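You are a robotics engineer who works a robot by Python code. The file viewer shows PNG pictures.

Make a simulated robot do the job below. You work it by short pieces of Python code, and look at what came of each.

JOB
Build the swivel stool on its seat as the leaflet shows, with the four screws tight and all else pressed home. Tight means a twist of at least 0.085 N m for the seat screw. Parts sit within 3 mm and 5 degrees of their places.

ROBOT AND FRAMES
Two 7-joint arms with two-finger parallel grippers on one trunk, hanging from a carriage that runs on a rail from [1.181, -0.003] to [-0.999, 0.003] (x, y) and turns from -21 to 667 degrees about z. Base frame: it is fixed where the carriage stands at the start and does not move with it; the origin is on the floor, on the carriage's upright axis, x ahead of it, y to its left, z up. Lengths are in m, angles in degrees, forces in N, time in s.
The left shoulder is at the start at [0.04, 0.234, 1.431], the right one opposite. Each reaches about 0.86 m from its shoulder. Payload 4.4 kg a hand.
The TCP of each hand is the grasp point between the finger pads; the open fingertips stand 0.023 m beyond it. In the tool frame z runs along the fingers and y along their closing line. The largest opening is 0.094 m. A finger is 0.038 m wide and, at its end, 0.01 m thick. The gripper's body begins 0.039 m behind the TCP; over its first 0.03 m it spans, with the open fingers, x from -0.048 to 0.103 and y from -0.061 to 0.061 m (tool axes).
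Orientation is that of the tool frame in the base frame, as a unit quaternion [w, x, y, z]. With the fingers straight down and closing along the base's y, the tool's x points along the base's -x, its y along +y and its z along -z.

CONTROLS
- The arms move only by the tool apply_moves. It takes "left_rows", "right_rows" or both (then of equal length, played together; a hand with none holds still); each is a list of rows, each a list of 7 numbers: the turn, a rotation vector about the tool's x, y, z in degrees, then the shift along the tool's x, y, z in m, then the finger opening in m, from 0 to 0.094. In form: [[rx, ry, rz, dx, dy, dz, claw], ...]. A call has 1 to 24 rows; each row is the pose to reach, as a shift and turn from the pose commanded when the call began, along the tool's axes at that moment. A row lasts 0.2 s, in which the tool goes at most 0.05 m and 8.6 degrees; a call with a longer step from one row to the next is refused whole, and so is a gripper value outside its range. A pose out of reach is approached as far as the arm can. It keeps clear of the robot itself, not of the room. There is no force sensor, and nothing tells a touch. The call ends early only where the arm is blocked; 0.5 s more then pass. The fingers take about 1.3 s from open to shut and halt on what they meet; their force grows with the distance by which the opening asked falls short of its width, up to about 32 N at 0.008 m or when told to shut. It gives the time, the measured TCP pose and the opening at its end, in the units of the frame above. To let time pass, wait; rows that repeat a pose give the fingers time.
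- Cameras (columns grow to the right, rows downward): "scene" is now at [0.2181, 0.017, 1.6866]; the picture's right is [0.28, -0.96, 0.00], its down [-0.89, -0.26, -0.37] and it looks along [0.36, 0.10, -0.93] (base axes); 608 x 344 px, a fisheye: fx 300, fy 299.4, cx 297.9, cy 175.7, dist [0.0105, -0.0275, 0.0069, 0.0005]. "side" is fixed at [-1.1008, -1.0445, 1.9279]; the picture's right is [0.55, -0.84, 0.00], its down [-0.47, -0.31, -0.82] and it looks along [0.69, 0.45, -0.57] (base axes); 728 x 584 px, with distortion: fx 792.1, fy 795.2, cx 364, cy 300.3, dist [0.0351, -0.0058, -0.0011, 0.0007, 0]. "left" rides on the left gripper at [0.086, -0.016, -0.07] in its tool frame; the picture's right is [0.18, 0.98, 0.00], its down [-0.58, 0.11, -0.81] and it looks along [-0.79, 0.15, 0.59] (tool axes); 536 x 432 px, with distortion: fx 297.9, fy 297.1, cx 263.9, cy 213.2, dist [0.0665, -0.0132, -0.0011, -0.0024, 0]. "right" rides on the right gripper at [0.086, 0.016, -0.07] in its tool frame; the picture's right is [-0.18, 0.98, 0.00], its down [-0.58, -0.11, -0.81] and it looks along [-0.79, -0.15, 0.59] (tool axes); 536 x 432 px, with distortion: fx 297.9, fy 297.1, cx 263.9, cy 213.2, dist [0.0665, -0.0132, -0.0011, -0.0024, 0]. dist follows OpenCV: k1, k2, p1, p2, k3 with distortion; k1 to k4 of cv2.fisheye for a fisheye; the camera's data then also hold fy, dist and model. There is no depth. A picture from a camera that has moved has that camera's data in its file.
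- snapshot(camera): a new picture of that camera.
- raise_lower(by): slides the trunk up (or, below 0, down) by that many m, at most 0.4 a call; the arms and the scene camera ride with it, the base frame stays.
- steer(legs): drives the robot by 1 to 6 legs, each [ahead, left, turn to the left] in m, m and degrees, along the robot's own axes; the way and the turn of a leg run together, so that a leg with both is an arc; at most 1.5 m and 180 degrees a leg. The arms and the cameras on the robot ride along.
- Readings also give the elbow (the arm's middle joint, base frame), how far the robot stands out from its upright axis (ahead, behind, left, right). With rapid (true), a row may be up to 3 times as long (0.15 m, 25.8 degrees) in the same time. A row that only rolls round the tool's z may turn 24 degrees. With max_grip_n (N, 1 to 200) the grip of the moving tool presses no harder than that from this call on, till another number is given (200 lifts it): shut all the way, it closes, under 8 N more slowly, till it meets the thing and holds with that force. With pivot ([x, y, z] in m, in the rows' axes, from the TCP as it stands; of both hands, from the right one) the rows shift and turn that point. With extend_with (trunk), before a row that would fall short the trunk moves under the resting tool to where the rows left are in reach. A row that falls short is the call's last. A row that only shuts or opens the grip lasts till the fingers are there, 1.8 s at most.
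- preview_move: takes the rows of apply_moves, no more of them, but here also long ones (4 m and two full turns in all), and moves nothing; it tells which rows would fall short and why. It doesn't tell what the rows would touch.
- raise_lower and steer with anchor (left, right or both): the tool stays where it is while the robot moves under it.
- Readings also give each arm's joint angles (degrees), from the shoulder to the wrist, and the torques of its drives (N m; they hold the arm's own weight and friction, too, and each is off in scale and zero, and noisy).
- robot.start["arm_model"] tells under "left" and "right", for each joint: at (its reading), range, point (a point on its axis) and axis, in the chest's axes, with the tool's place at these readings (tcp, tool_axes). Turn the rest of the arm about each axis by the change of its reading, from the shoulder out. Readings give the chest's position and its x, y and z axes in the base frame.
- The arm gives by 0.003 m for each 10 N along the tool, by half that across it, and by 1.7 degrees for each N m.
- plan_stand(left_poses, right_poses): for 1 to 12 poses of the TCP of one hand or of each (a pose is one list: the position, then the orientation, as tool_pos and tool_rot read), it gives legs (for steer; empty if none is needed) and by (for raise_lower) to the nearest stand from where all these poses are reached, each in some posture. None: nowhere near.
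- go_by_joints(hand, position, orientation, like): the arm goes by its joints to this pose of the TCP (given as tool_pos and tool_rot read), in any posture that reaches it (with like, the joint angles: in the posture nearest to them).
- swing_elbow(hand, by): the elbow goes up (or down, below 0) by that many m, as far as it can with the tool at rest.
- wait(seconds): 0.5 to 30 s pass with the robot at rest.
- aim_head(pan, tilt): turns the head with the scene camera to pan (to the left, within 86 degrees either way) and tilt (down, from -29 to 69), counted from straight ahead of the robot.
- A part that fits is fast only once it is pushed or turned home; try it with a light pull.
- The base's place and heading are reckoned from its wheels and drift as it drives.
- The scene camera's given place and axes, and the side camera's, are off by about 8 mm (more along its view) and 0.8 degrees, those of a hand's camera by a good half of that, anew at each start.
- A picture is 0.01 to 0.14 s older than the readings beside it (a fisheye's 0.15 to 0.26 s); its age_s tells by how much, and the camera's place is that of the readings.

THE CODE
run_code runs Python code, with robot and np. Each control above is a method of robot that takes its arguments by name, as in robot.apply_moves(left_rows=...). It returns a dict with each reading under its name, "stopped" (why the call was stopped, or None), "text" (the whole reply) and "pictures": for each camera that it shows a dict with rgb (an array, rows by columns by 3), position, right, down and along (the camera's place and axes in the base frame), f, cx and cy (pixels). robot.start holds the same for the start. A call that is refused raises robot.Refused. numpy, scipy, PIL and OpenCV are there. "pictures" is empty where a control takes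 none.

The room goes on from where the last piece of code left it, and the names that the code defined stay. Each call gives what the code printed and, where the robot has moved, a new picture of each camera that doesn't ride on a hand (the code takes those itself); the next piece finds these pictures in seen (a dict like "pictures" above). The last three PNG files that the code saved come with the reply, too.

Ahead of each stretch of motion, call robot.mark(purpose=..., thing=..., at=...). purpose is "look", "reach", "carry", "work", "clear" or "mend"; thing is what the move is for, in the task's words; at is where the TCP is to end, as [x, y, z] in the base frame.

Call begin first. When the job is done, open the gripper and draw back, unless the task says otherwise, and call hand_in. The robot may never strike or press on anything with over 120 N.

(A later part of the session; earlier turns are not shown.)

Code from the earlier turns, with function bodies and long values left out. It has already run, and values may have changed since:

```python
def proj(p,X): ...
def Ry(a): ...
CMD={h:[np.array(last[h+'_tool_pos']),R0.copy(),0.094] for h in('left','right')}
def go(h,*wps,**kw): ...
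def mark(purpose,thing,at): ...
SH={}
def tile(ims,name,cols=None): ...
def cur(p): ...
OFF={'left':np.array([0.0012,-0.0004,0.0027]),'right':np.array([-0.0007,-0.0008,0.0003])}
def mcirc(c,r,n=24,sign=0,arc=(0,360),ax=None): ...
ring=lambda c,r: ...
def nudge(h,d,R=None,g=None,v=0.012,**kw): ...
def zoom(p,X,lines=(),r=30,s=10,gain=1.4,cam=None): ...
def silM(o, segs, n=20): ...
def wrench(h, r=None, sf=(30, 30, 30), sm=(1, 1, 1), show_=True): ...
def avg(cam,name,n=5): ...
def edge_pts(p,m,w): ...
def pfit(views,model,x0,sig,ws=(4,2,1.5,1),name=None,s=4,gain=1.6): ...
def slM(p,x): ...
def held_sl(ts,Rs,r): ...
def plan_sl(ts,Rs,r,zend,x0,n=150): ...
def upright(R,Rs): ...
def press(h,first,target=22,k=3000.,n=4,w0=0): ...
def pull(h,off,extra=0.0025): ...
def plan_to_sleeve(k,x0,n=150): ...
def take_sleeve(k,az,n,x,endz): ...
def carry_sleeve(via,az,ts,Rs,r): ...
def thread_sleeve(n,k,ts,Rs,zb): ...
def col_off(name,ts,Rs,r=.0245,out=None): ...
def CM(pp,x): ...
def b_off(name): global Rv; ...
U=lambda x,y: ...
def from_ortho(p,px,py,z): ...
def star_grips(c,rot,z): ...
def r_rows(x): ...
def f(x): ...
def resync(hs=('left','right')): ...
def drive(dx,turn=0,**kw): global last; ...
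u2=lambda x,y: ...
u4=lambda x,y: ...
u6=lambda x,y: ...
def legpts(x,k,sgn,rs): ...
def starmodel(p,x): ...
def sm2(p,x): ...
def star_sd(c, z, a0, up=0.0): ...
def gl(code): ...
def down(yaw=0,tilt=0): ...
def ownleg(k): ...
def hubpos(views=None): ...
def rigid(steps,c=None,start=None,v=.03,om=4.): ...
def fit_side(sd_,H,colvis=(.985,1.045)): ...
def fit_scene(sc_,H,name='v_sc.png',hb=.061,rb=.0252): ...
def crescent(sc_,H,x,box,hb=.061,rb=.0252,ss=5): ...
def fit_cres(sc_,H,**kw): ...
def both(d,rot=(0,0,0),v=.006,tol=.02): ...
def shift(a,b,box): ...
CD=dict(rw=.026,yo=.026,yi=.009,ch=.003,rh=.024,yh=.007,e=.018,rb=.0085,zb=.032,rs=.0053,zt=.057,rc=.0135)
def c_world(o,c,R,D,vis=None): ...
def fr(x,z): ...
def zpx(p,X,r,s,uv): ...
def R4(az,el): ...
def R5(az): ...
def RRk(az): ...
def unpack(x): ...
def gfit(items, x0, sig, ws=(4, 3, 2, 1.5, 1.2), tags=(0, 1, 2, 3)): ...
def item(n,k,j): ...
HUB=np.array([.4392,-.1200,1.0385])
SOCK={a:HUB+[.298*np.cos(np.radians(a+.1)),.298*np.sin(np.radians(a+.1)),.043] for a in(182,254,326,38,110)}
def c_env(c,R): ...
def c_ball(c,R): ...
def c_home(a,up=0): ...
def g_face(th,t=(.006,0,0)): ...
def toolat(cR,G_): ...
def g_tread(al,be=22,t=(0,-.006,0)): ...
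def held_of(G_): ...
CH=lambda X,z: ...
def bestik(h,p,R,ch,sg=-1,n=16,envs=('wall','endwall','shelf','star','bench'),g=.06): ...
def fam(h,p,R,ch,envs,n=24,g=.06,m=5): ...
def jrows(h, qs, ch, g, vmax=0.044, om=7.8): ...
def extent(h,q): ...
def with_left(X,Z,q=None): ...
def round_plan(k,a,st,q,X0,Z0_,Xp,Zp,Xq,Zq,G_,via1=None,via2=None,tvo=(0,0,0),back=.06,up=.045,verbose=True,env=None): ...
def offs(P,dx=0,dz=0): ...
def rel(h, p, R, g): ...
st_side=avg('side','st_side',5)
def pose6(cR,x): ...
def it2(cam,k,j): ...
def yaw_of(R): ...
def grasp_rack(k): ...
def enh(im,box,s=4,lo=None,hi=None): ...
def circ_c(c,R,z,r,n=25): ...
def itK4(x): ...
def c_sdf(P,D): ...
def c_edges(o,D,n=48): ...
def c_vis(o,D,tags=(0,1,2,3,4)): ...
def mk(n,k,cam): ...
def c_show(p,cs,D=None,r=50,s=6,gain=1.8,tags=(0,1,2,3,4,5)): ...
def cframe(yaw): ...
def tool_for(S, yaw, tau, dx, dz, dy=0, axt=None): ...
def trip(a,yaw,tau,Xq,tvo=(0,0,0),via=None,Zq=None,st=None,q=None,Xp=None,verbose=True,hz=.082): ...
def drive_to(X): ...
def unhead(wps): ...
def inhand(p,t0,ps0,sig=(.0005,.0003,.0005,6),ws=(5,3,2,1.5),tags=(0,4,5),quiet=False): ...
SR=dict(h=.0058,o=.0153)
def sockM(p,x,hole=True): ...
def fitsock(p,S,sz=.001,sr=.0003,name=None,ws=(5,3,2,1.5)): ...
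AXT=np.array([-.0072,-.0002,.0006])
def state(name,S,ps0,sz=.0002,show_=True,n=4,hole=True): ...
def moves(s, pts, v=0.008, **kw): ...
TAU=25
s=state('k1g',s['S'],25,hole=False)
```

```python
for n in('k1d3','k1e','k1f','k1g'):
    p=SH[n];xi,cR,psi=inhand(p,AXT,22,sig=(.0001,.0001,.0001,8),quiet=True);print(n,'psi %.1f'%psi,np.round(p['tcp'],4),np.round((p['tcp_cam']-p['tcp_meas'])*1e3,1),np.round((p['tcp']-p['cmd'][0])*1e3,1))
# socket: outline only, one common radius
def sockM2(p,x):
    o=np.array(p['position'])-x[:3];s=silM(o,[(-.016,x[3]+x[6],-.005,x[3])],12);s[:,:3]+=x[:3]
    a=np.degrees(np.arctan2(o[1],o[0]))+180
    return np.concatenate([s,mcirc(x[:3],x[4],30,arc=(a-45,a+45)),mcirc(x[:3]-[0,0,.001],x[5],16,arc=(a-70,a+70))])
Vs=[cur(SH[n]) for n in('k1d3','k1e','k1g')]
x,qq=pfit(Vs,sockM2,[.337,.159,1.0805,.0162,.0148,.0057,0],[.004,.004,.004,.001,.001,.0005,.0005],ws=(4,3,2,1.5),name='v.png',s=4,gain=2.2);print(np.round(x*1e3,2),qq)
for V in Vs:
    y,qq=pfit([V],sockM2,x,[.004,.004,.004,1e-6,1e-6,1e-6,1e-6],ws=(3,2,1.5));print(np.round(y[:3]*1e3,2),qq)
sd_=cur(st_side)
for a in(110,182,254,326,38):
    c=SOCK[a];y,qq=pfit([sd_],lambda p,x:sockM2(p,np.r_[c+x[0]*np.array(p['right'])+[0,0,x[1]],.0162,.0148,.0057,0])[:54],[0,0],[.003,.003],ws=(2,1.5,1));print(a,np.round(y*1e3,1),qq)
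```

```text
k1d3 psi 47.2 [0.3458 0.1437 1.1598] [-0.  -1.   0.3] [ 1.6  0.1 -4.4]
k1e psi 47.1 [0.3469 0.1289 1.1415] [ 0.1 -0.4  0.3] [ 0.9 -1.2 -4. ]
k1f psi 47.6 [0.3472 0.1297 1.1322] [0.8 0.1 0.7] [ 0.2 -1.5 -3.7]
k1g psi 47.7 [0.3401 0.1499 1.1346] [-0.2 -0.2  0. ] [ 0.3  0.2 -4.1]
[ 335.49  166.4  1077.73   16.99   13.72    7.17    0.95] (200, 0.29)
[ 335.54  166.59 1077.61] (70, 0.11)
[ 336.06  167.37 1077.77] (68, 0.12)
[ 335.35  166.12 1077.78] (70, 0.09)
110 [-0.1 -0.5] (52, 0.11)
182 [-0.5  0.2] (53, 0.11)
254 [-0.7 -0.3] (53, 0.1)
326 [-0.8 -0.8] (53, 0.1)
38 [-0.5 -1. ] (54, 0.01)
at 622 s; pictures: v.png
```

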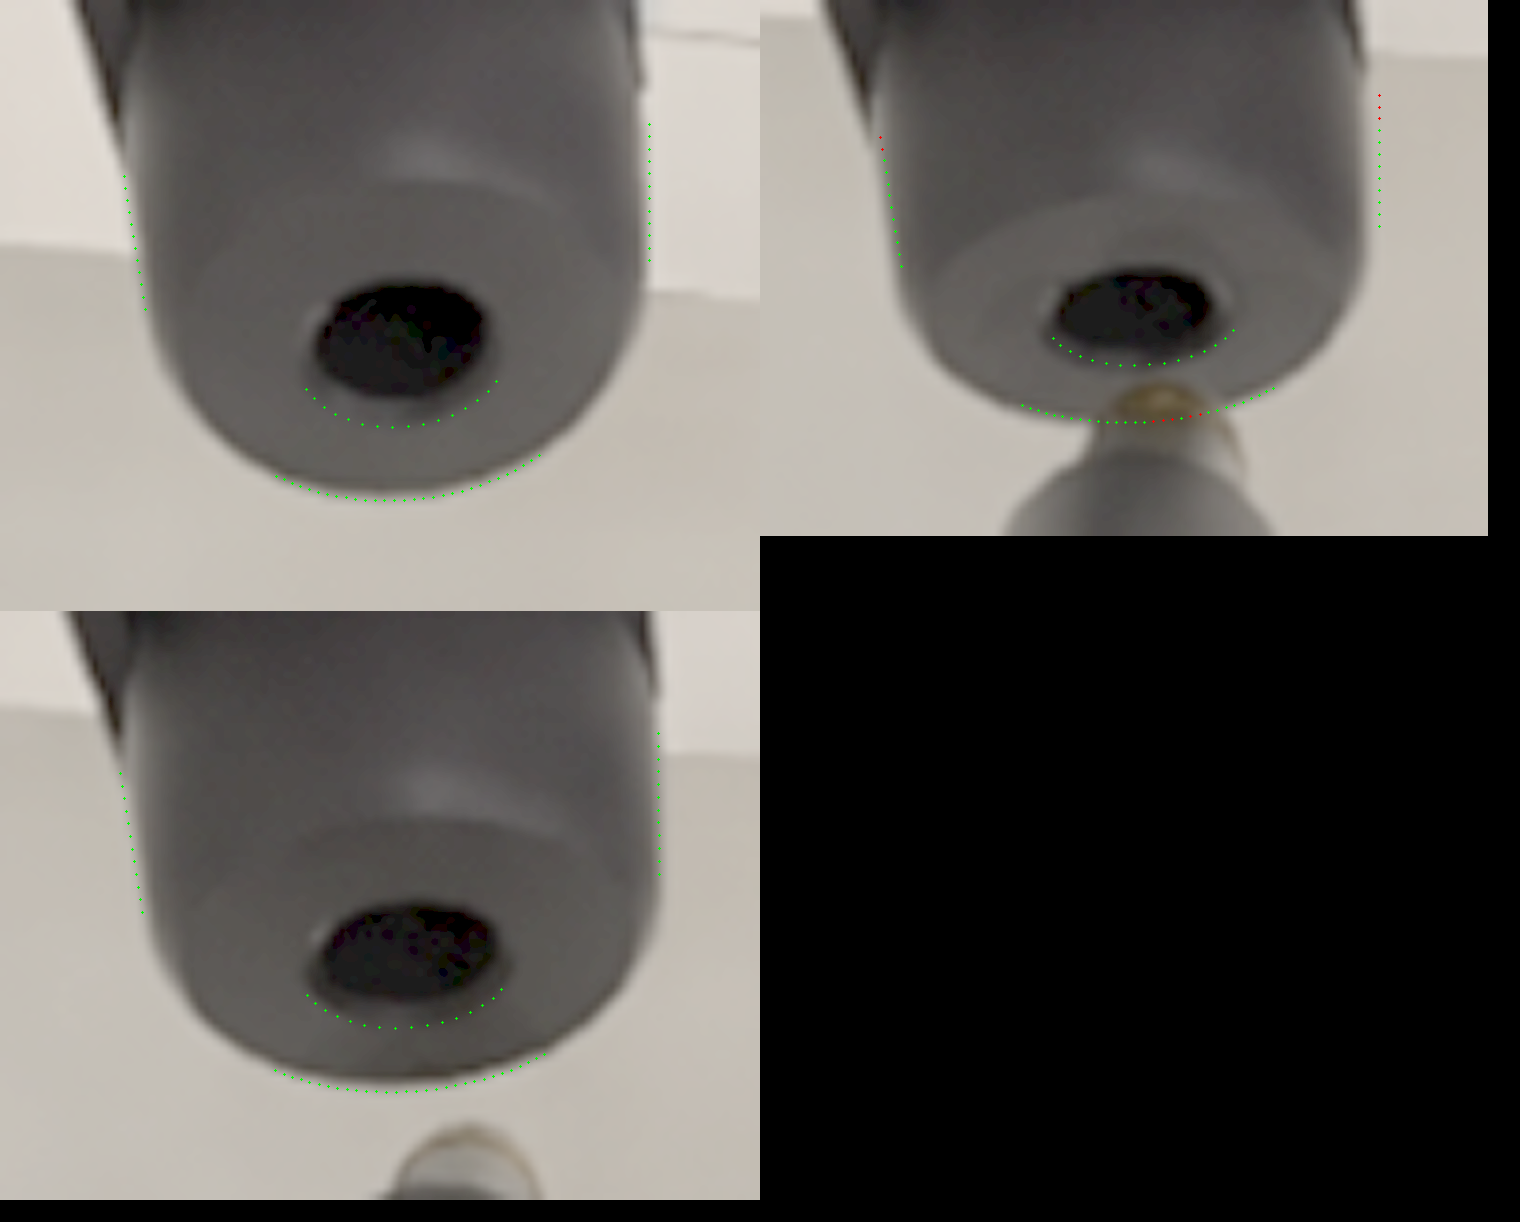

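```python
sc_=avg('scene','k1g_scene',10);p=SH['k1g'];S0=np.array([.337,.159,1.0815])
def finger_lines(p,g):
    T=lambda X:p['tcp']+np.array(X)@p['Rt'].T;out=[]
    for s_ in(1,-1):
        y=s_*(g/2+.010);y2=s_*(g/2+.014)
        out+= [T([[.019,y,.008],[.019,y,.0237],[-.019,y,.0237],[-.019,y,.008]]),T([[.019,y2,-.025],[.019,y2,.008],[-.019,y2,.008],[-.019,y2,-.025],[.019,y2,-.025]])]
    return out
ln=finger_lines(p,.0484)+[ring(S0,.015),ring(S0-[0,0,.035],.0165),ring(S0,.0058)]
S1=SOCK[182]
tile([zoom(sc_,S0+[0,0,.03],[],26,15,2),zoom(sc_,S0+[0,0,.03],ln,26,15,2),zoom(sc_,S1,[ring(S1,.015),ring(S1,.0058)],26,15,2),zoom(sc_,HUB,[ring([*HUB[:2],1.052],.0217),ring(HUB,.04)],26,15,2)],'v.png',2)
```

```text
at 622 s; pictures: v.png
```

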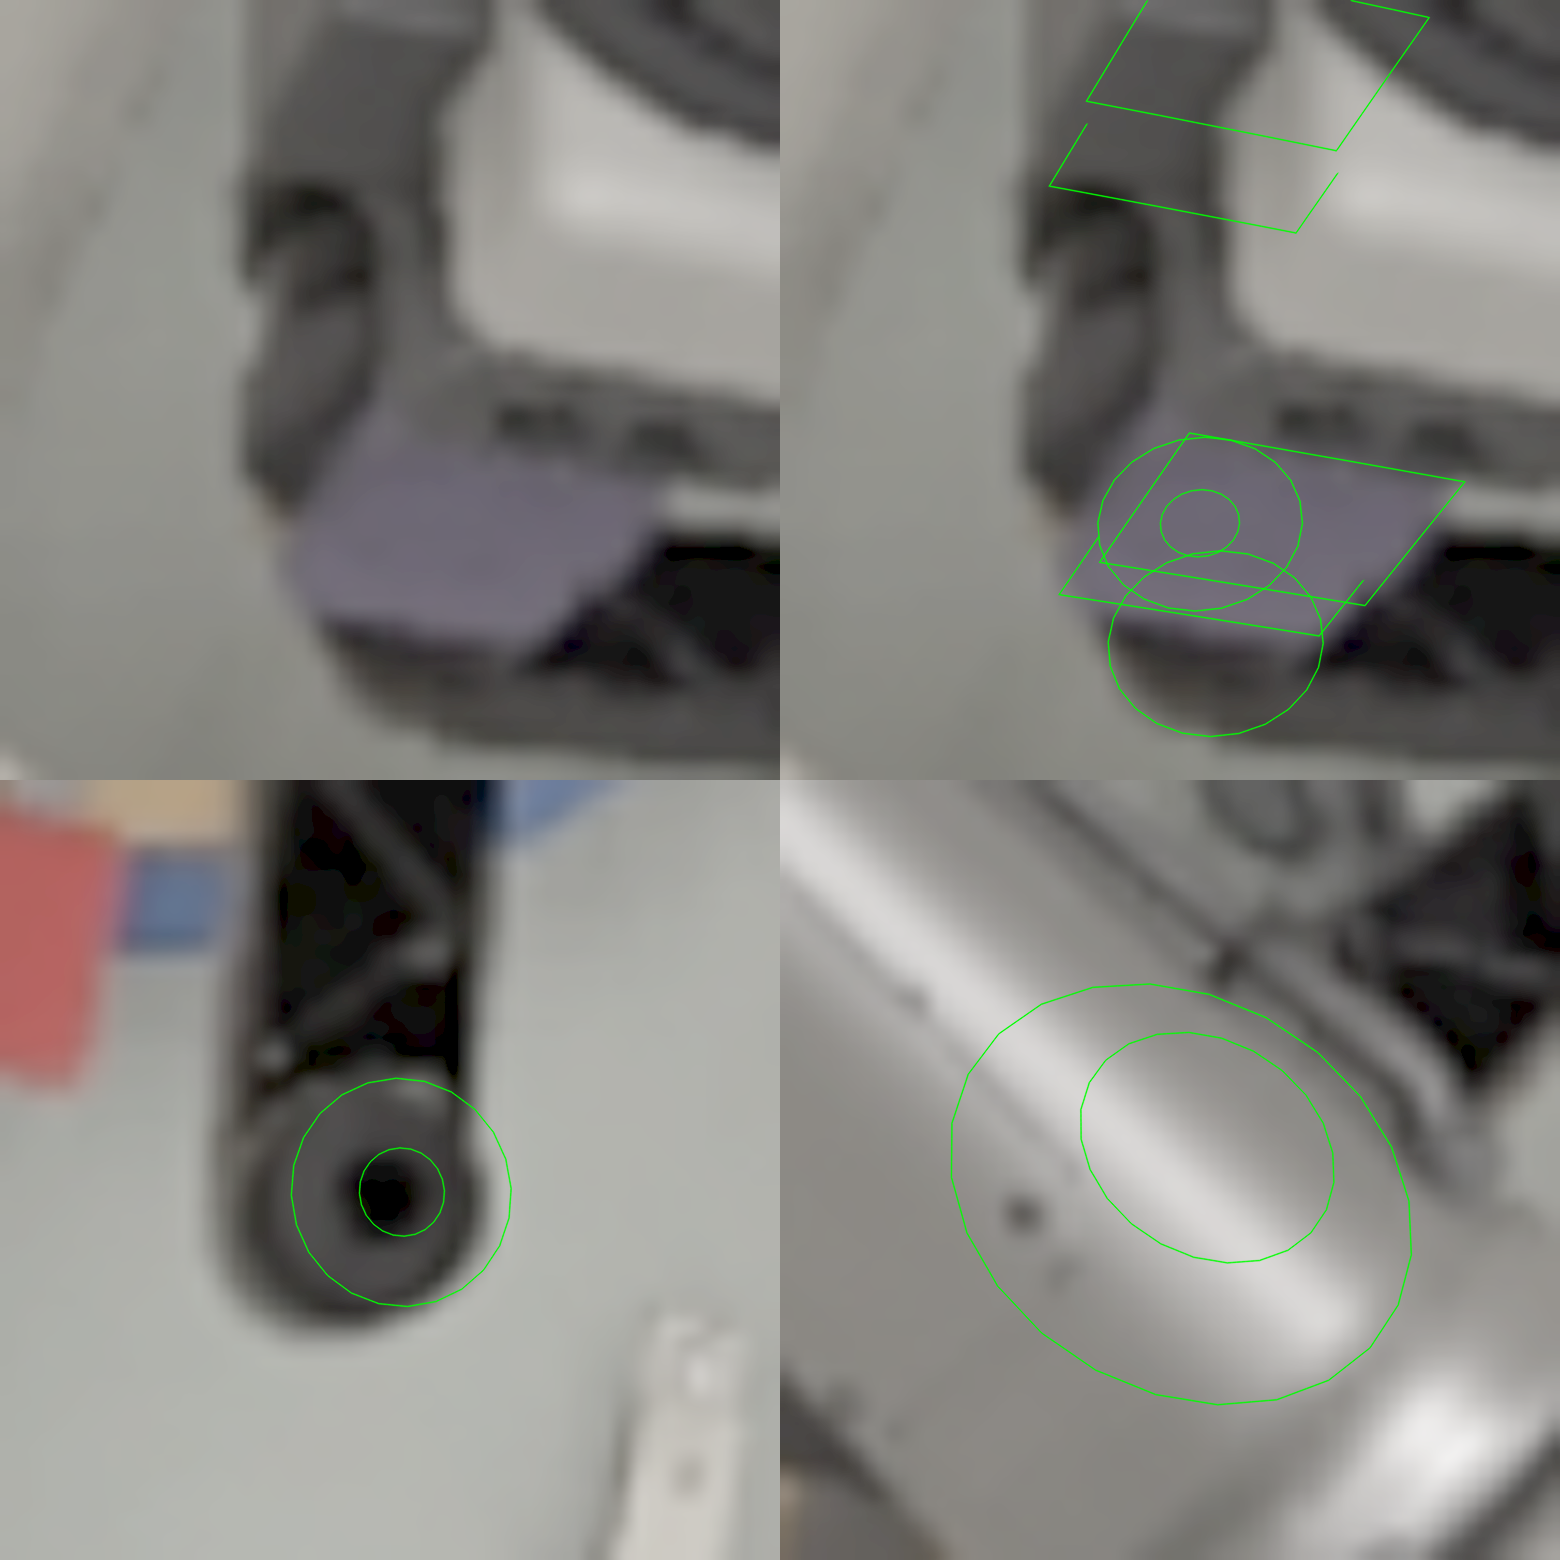

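```python
def state(name,S,ps0,sz=.0002,show_=True,n=4,hole=True):
    p=avg('right',name,n);o=p['tcp']-CMD['right'][0]
    x,qq=pfit([cur(p)],lambda q,y:sockM(q,y,hole),[*S,SR['h'],SR['o']],[.003,.003,sz,.0002,.0002],ws=(5,3,2,1.5))
    import io,contextlib
    best=None
    for g0 in sorted({round(ps0),47,35,22,10,0}):
        f=lambda y:(p['tcp']+p['Rt']@AXT,p['Rt']@Ry(-y[0]),CD);c,R,_=f([g0-TAU]);oo=np.array(p['position'])
        y,sd,q2=gfit([(cur(p),f)],[g0-TAU],[10],(6,4,2,1.5),(0,4));c,R,_=f(y);m=c_world(oo,c,R,CD,c_vis(R.T@(oo-c),CD,(0,4)));lm=(m[:,:3]-c)@R;m=m[np.abs(lm[:,1])<.009]
        ok,e,nn=edge_pts(cur(p),m,2);sc=(ok&(np.abs(((proj(cur(p),m[:,:3])-e)*nn).sum(1))<.9)).sum()/max(len(m),1)
        if best is None or sc>best[0]+.02: best=(sc,(c,R))
    cR=best[1];psi=np.degrees(np.arcsin(-cR[1][2,0]))
    F=cframe(yaw_of(p['Rt']@Ry(-TAU))+180);d=F.T@(cR[0]-x[:3]);C1=F.T@(cR[0]+cR[1]@[.0249,0,.0543]-x[:3])
    w=wrench('right',show_=False)
    print(name,'S',np.round(x[:3]*1e3,1),qq,'axle(x,y,up)',np.round(d*[1e3,1e3,-1e3],1),'psi %.1f (%.2f)'%(psi,best[0]),'corner',np.round(C1*[1e3,1e3,-1e3],1),'F(x,y,up)',np.round(F.T@w[:3]*[1,1,-1],1),'off',np.round((o-OFF['right'])*1e3,1))
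    if show_:
        X=x[:3]+[0,0,.012];tile([zoom(p,X,[],55,7,1.7),zoom(p,X,[ring(x[:3],.0058),ring(x[:3]-[0,0,.0012],SR['o'])]+[circ_c(*cR,z,r) for z,r in((.0295,.0086),(.050,.0058),(.055,.0048))],55,7,1.7)],'v.png')
    return dict(p=p,S=x[:3],d=d*[1,1,-1],psi=psi,F=F,cR=cR)
s=state('k1g2',[.3364,.1603,1.0806],47,show_=False)
mark('mend','caster',tool_for(s['S'],110,25,.024,.0505)[0])
moves(s,[(10,0,59),(24,0,58),(24.5,0,50.5,.004)],v=.008)
s=state('k1h',s['S'],47,hole=False)
```

```text
k1g2 S [ 336.5  160.3 1080.6] (62, 0.22) axle(x,y,up) [ 4.2  0.  56.5] psi 47.5 (0.94) corner [-19.1  -0.3   1.4] F(x,y,up) [ 0.7  0.4 -0.2] off [-1.2 -0.9 -0.1]
k1h S [ 337.   159.3 1080.6] (34, 0.57) axle(x,y,up) [24.4 -0.2 51.7] psi 48.3 (0.81) corner [ 0.4 -0.5 -3. ] F(x,y,up) [-0.7 -0.9 -0.2] off [-0.6 -1.7  1.1]
at 623 s; pictures: scene, side, v.png
```

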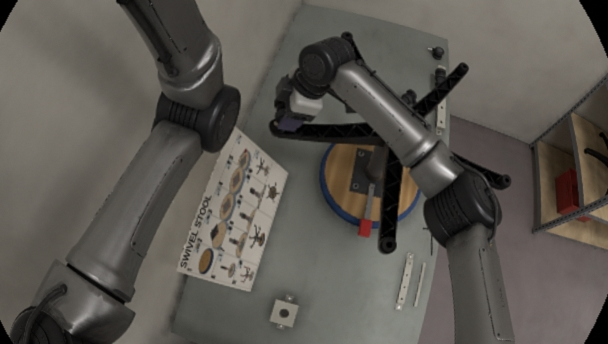

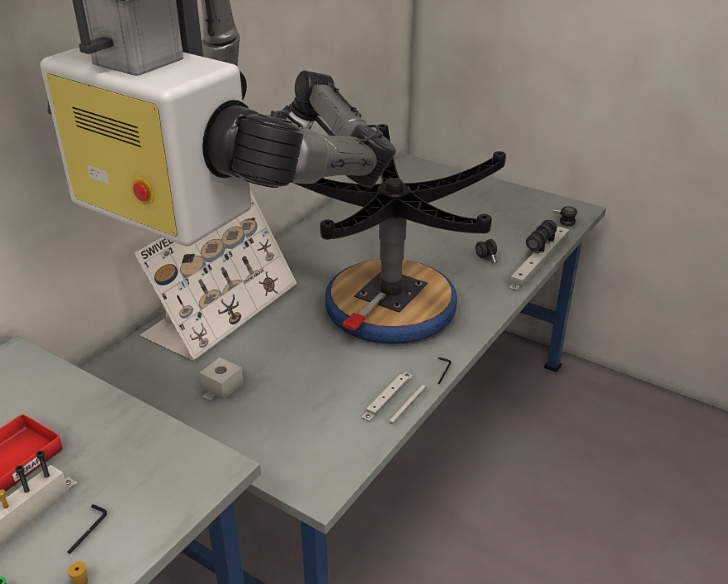

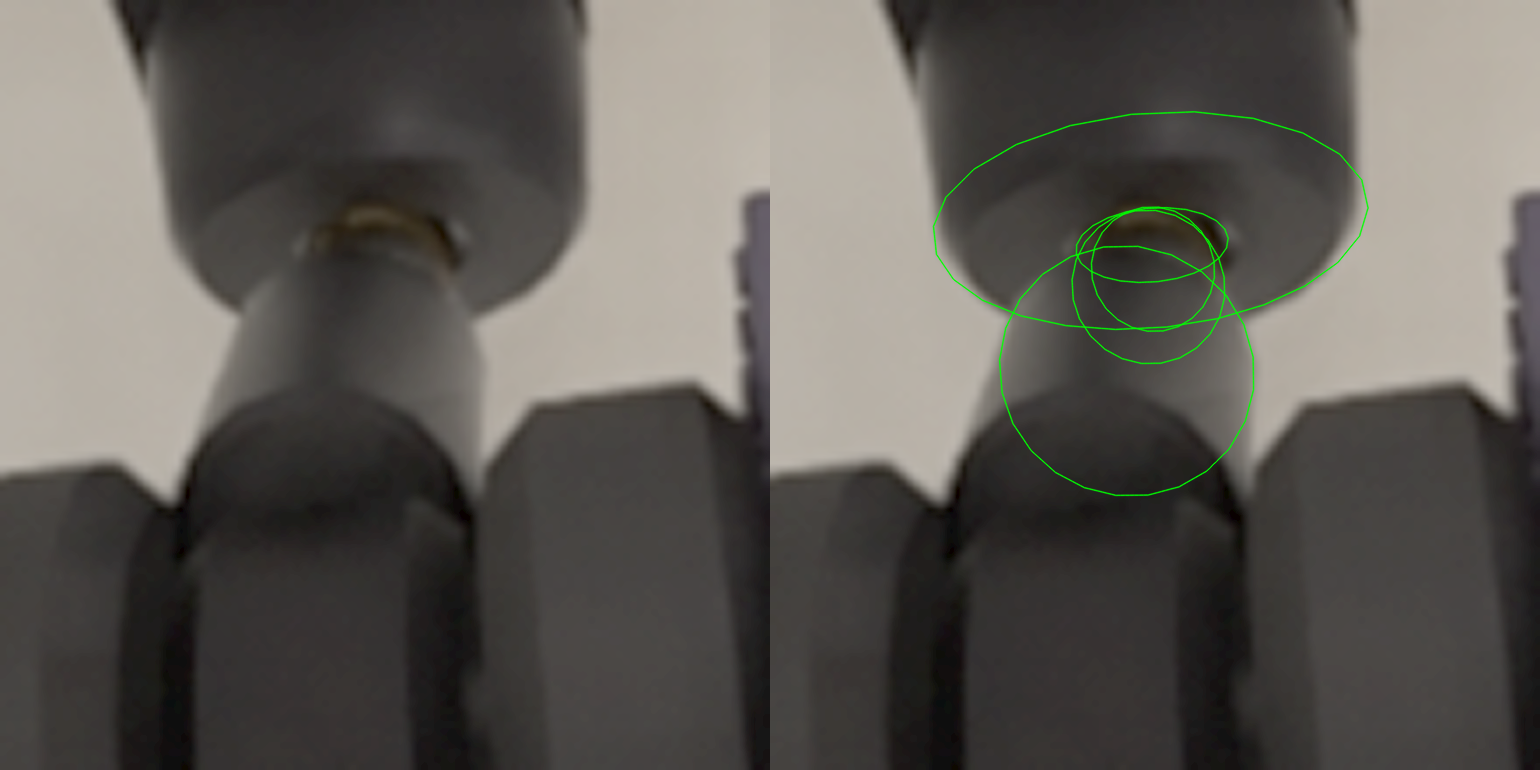

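```python
moves(s,[(17.5,0,52.0)],v=.004)
s=state('k1i',s['S'],42,hole=False)
```

```text
k1i S [ 336.6  159.8 1080.7] (33, 0.41) axle(x,y,up) [18.1 -0.1 52. ] psi 45.0 (0.97) corner [-2.7 -0.4 -4. ] F(x,y,up) [1.5 2.3 1.1] off [-0.7 -1.8  1.1]
at 625 s; pictures: scene, side, v.png
```

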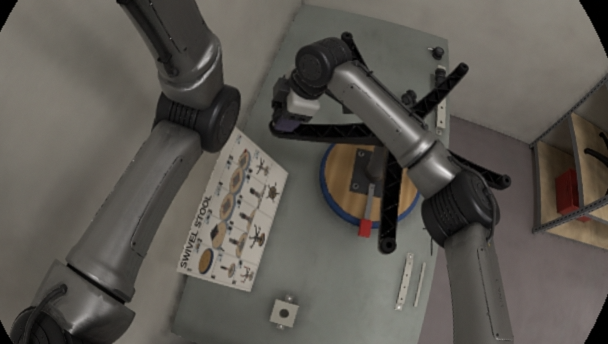

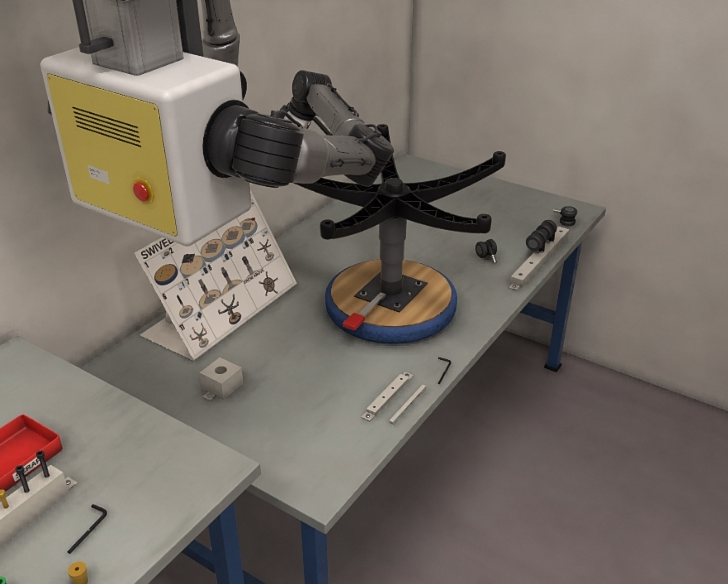

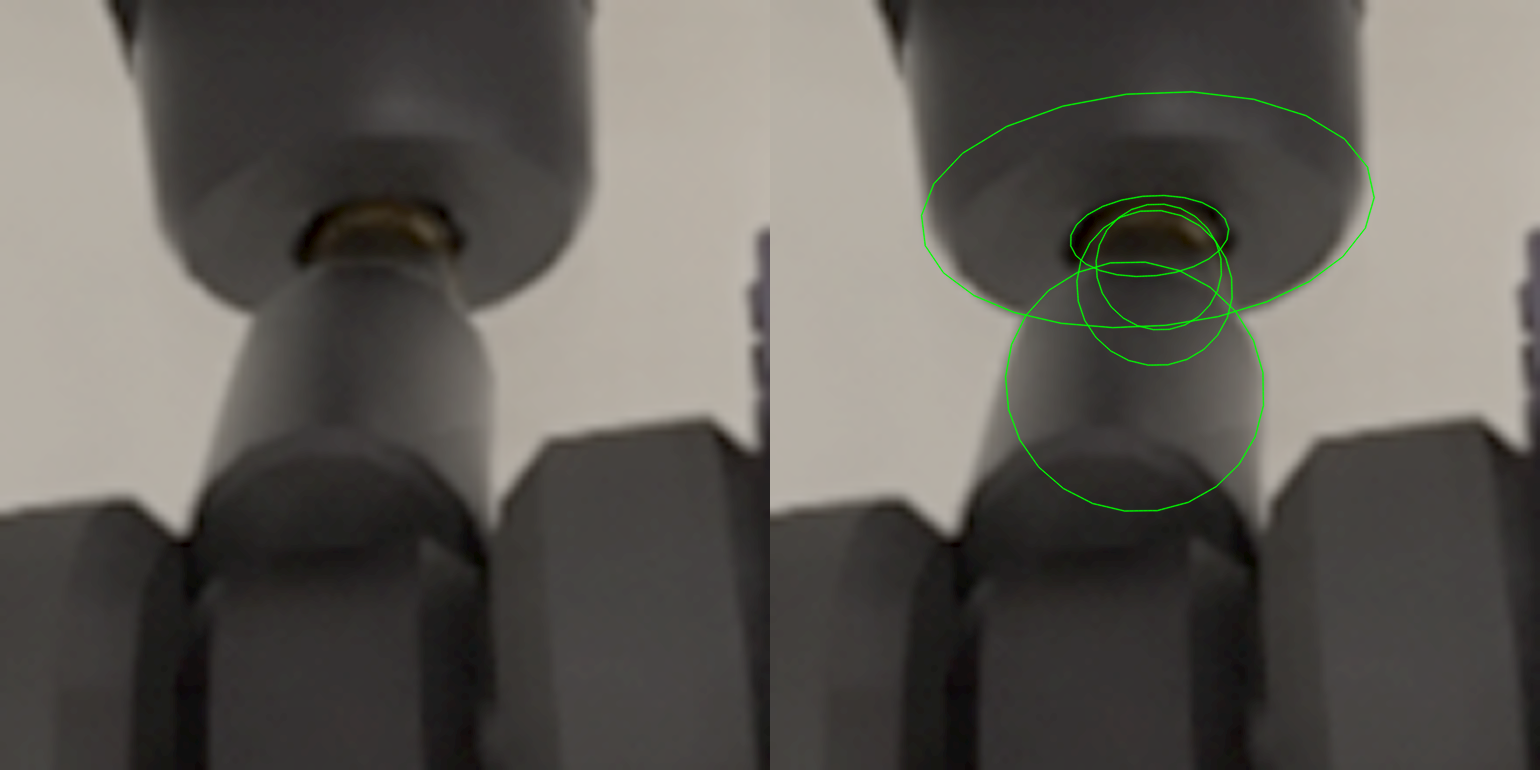

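```python
s['S']=s['S']+s['F']@[-.0028,0,.0015];s['d']=s['d']+[.0028,0,.0015];print(s['S'],s['d'])
SR.update(o=.0167,h=.0062)
mark('work','caster',tool_for(s['S'],110,25,-.02,.0315)[0])
moves(s,[(17,0,53.6),(11.5,0,54.6),(3.5,0,55.0),(-3,0,54.6)],v=.005)
s=state('k1j',s['S'],20,hole=False)
```

```text
[0.3356 0.1624 1.0792] [ 0.0209 -0.0001  0.0535]
k1j S [ 336.3  161.5 1079.2] (33, 0.34) axle(x,y,up) [-3.7 -0.4 53.8] psi 18.2 (0.77) corner [ 3.  -0.6 -5.6] F(x,y,up) [ 0.3  0.8 -0.4] off [ 0.1 -1.8  0.3]
at 626 s; pictures: scene, side, v.png
```

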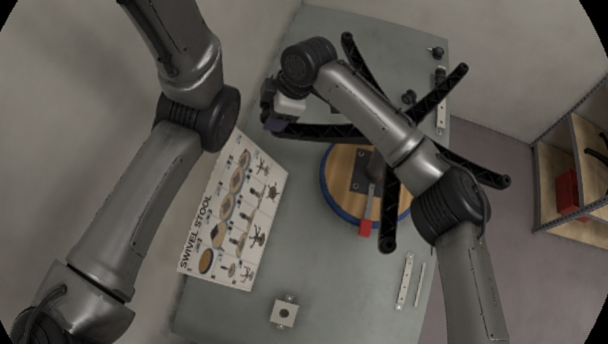

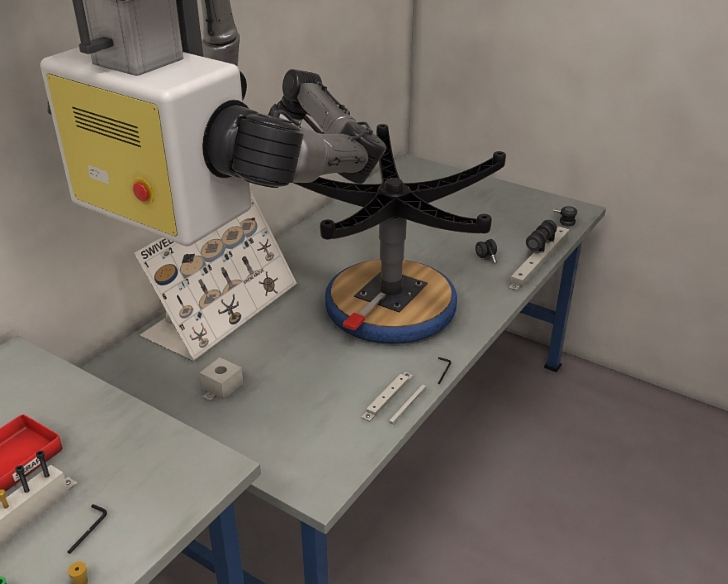

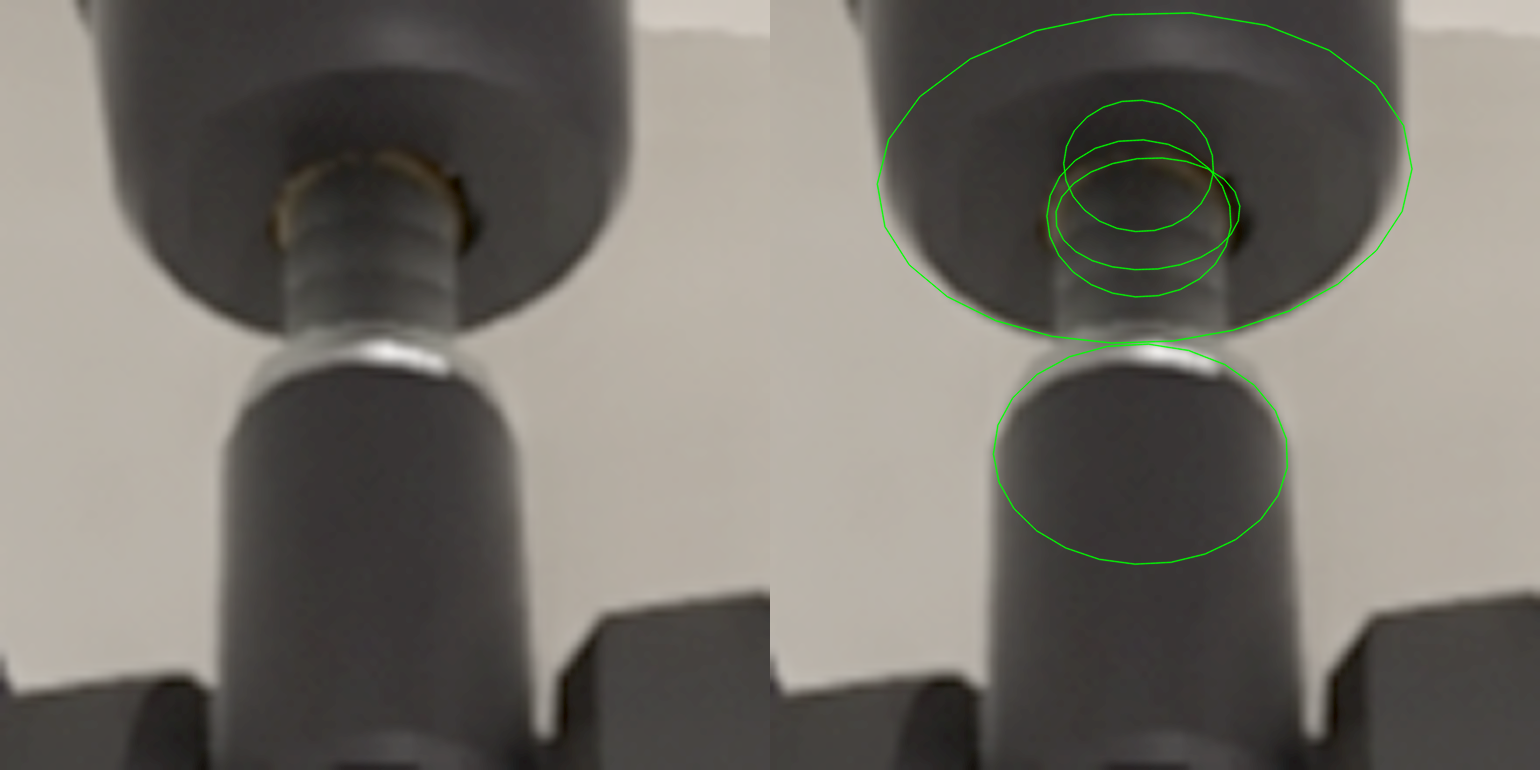

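```python
moves(s,[(-12,0,51.2),(-17.5,0,48),(-20,0,43)],v=.005)
s=state('k1k',s['S'],0,hole=False)
```

```text
k1k S [ 335.9  161.4 1079.2] (29, 0.52) axle(x,y,up) [-20.9   1.   42.8] psi -0.9 (0.84) corner [  4.9   1.  -11.1] F(x,y,up) [ 0.9  1.  -0.2] off [-1.5 -1.5  0.2]
at 628 s; pictures: scene, side, v.png
```

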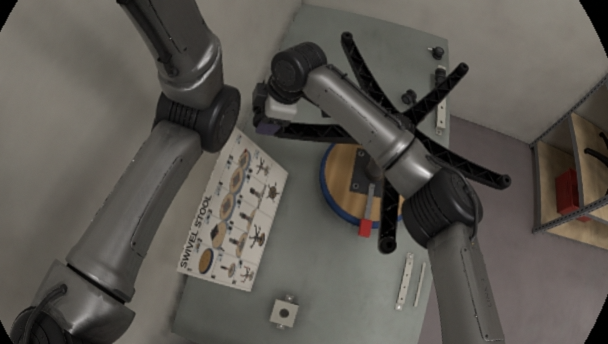

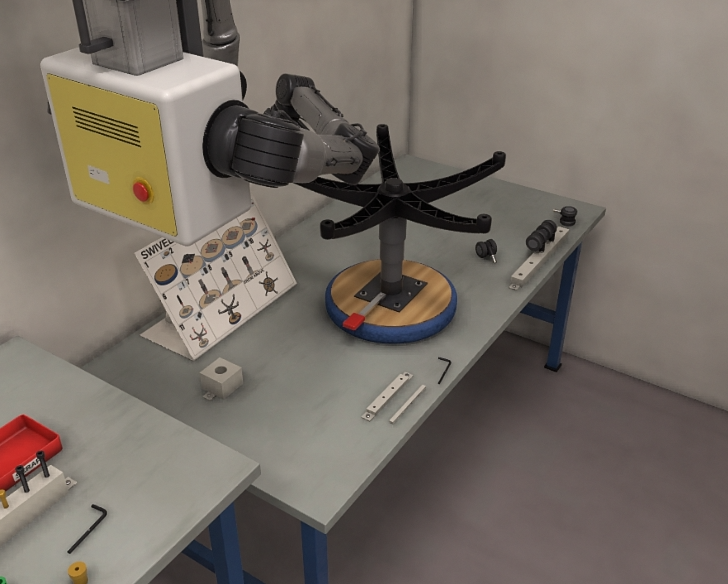

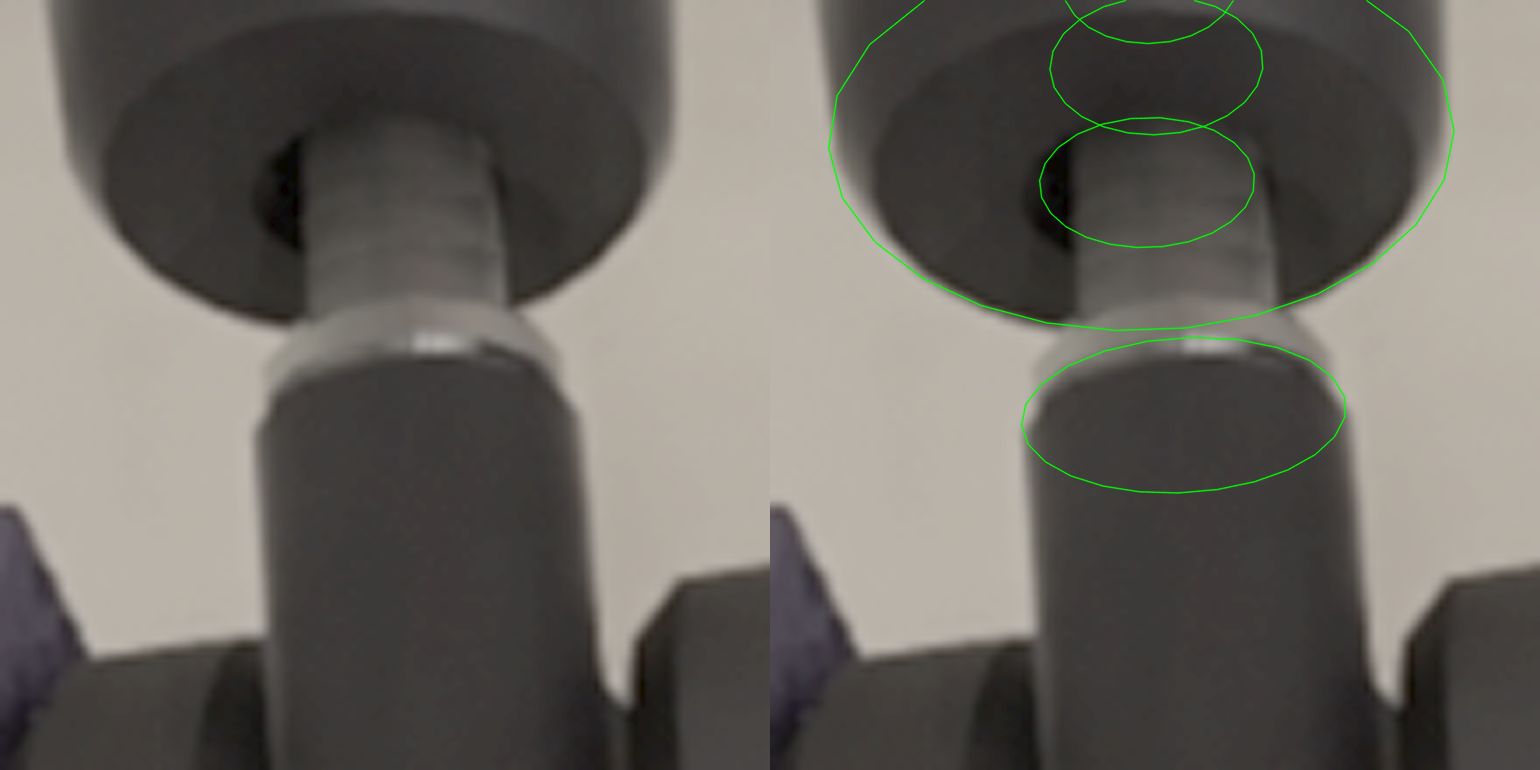

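```python
def stool(ref=None):
    q=avg('side','sd_now',3);ref=ref or st_side
    return {n:shift(ref,q,b).tolist() for n,b in (('seat',(330,300,460,345)),('tip326',(487,143,512,175)),('tip254',(472,205,498,238)))}
print(stool())
moves(s,[(-20.2,.2,38),(-20.2,0,30.5)],v=.004)
s=state('k1l',s['S'],0,hole=False);print(stool())
```

```text
{'seat': [0.009999999776482582, -0.009999999776482582], 'tip326': [0.019999999552965164, -0.009999999776482582], 'tip254': [-0.009999999776482582, 0.03999999910593033]}
k1l S [ 336.6  160.3 1079.2] (26, 0.37) axle(x,y,up) [-20.1  -0.3  35.1] psi 1.8 (0.68) corner [  3.   -0.4 -20. ] F(x,y,up) [ 1.7 -0.4  6.5] off [-0.5 -2.6  4.8]
{'seat': [-0.019999999552965164, -0.0], 'tip326': [-0.019999999552965164, -0.029999999329447746], 'tip254': [-0.17000000178813934, 0.019999999552965164]}
at 629 s; pictures: scene, side, v.png
```

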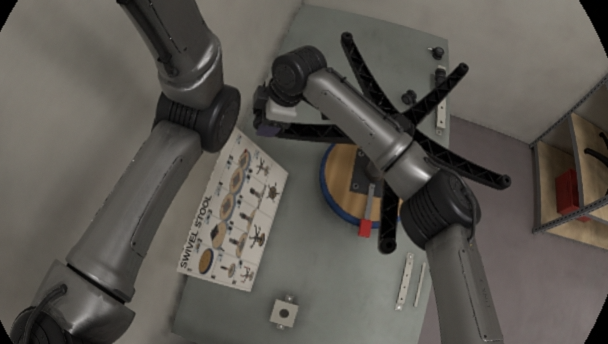

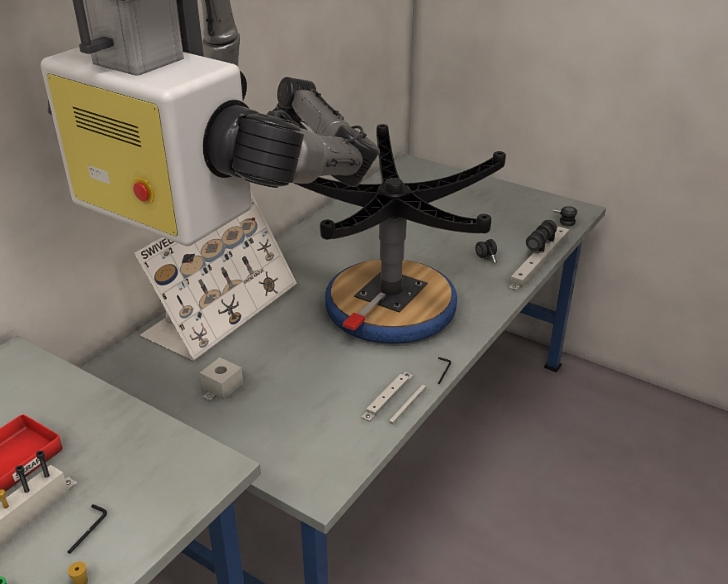

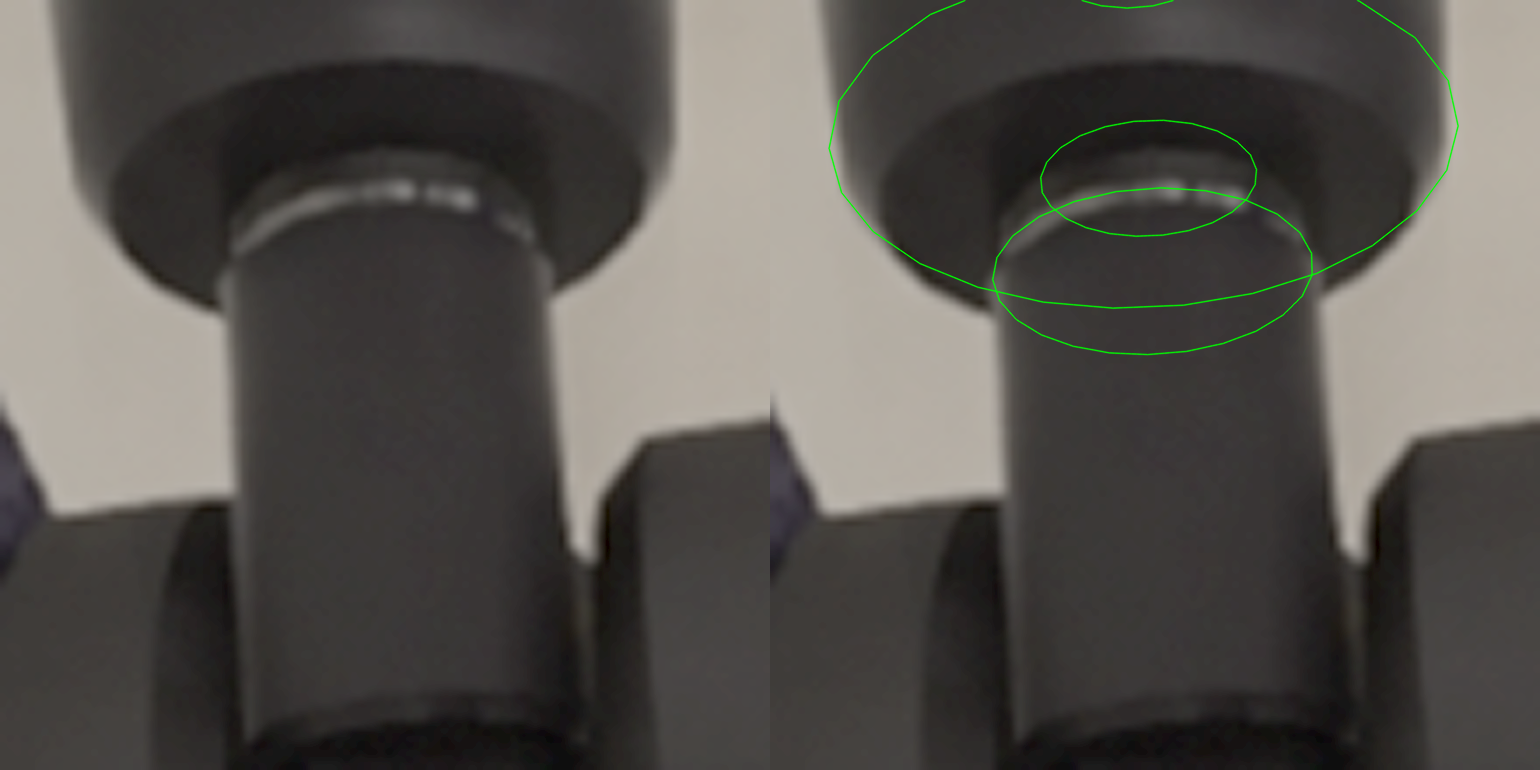

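```python
def stool(ref=None):
    q=avg('side','sd_now',3);ref=ref or st_side
    return {n:[round(float(v),2) for v in shift(ref,q,b)] for n,b in (('seat',(330,300,460,345)),('tip326',(487,143,512,175)),('tip254',(472,205,498,238)))}
def push(s,dz,dx=0,dy=0): nudge('right',s['F']@np.array([dx,dy,dz])*1e-3,v=.004,tol=.03,quiet=True)
ims=[]
for k in range(3):
    push(s,4)
    s=state('k1m%d'%k,s['S'],0,hole=False,show_=False);print(stool());ims.append(zoom(s['p'],s['S']+[0,0,.005],[],50,6,2))
    if s['d'][2]<.0332 or wrench('right',show_=False)[2]>24: break
tile(ims,'v.png')
```

```text
k1m0 S [ 336.7  162.8 1079.3] (25, 0.44) axle(x,y,up) [-17.3   0.2  35.2] psi 1.4 (0.68) corner [  6.2   0.2 -19.7] F(x,y,up) [ 1.1  4.5 17.5] off [ 0.1 -2.8  8.8]
{'seat': [-0.02, 0.02], 'tip326': [-0.08, -0.14], 'tip254': [-0.3, -0.14]}
k1m1 S [ 336.7  162.3 1079.3] (26, 0.49) axle(x,y,up) [-17.9   0.1  34.9] psi 1.1 (0.68) corner [  6.    0.1 -19.8] F(x,y,up) [ 3.3 10.5 25.8] off [-0.1 -2.8 12.6]
{'seat': [-0.0, 0.0], 'tip326': [-0.1, -0.16], 'tip254': [-0.41, -0.21]}
at 630 s; pictures: scene, side, v.png
```

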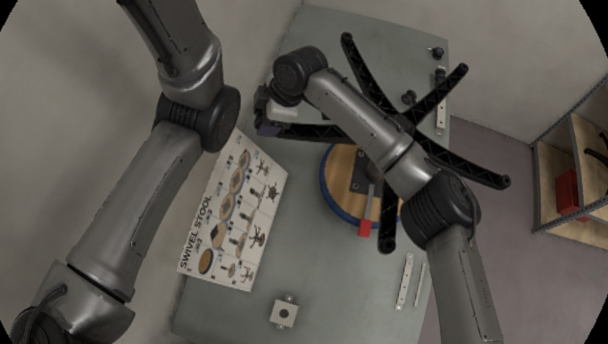

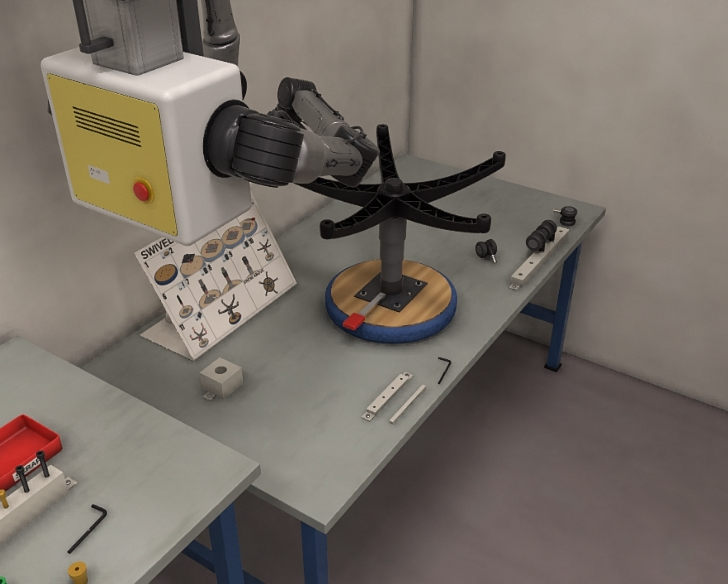

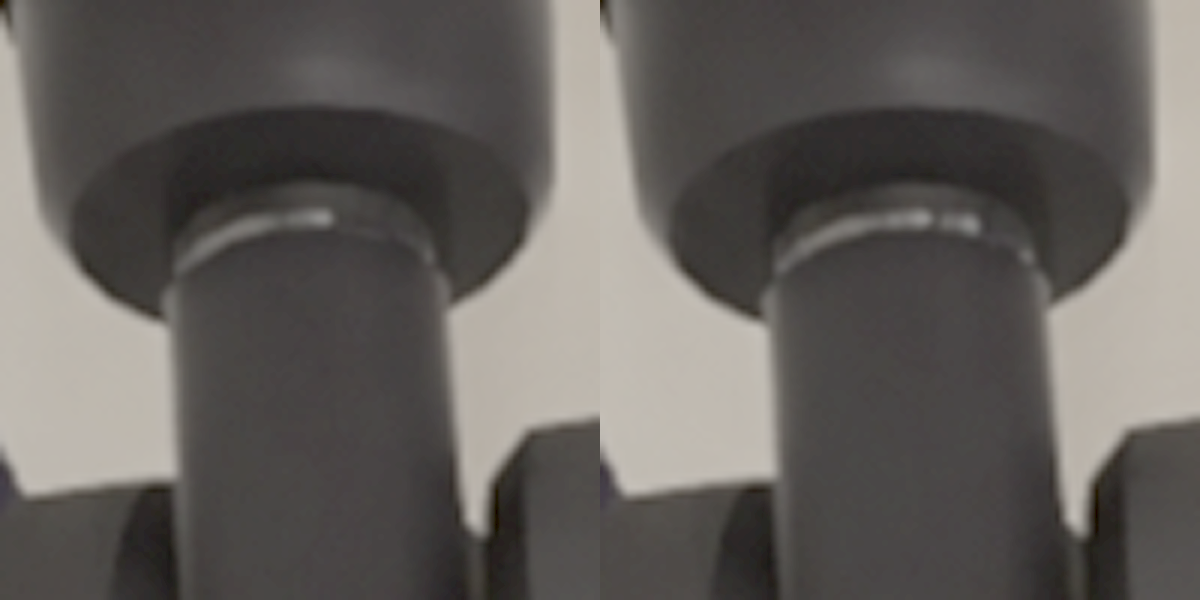

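```python
pP=s['p']
push(s,-12.6-3.5)
s=state('k1n',s['S'],0,hole=False,show_=False);print(stool())
tile([zoom(q,s['S']+[0,0,.005],[],50,7,2.2) for q in(pP,s['p'])],'v.png')
```

```text
k1n S [ 336.4  162.8 1079.3] (26, 0.41) axle(x,y,up) [-16.8   0.3  35.4] psi 2.7 (0.81) corner [  5.5   0.2 -20. ] F(x,y,up) [ 1.7 -3.1 -7.4] off [-0.1 -3.4 -2.9]
{'seat': [-0.02, -0.01], 'tip326': [0.03, 0.08], 'tip254': [-0.18, 0.12]}
at 632 s; pictures: scene, side, v.png
```

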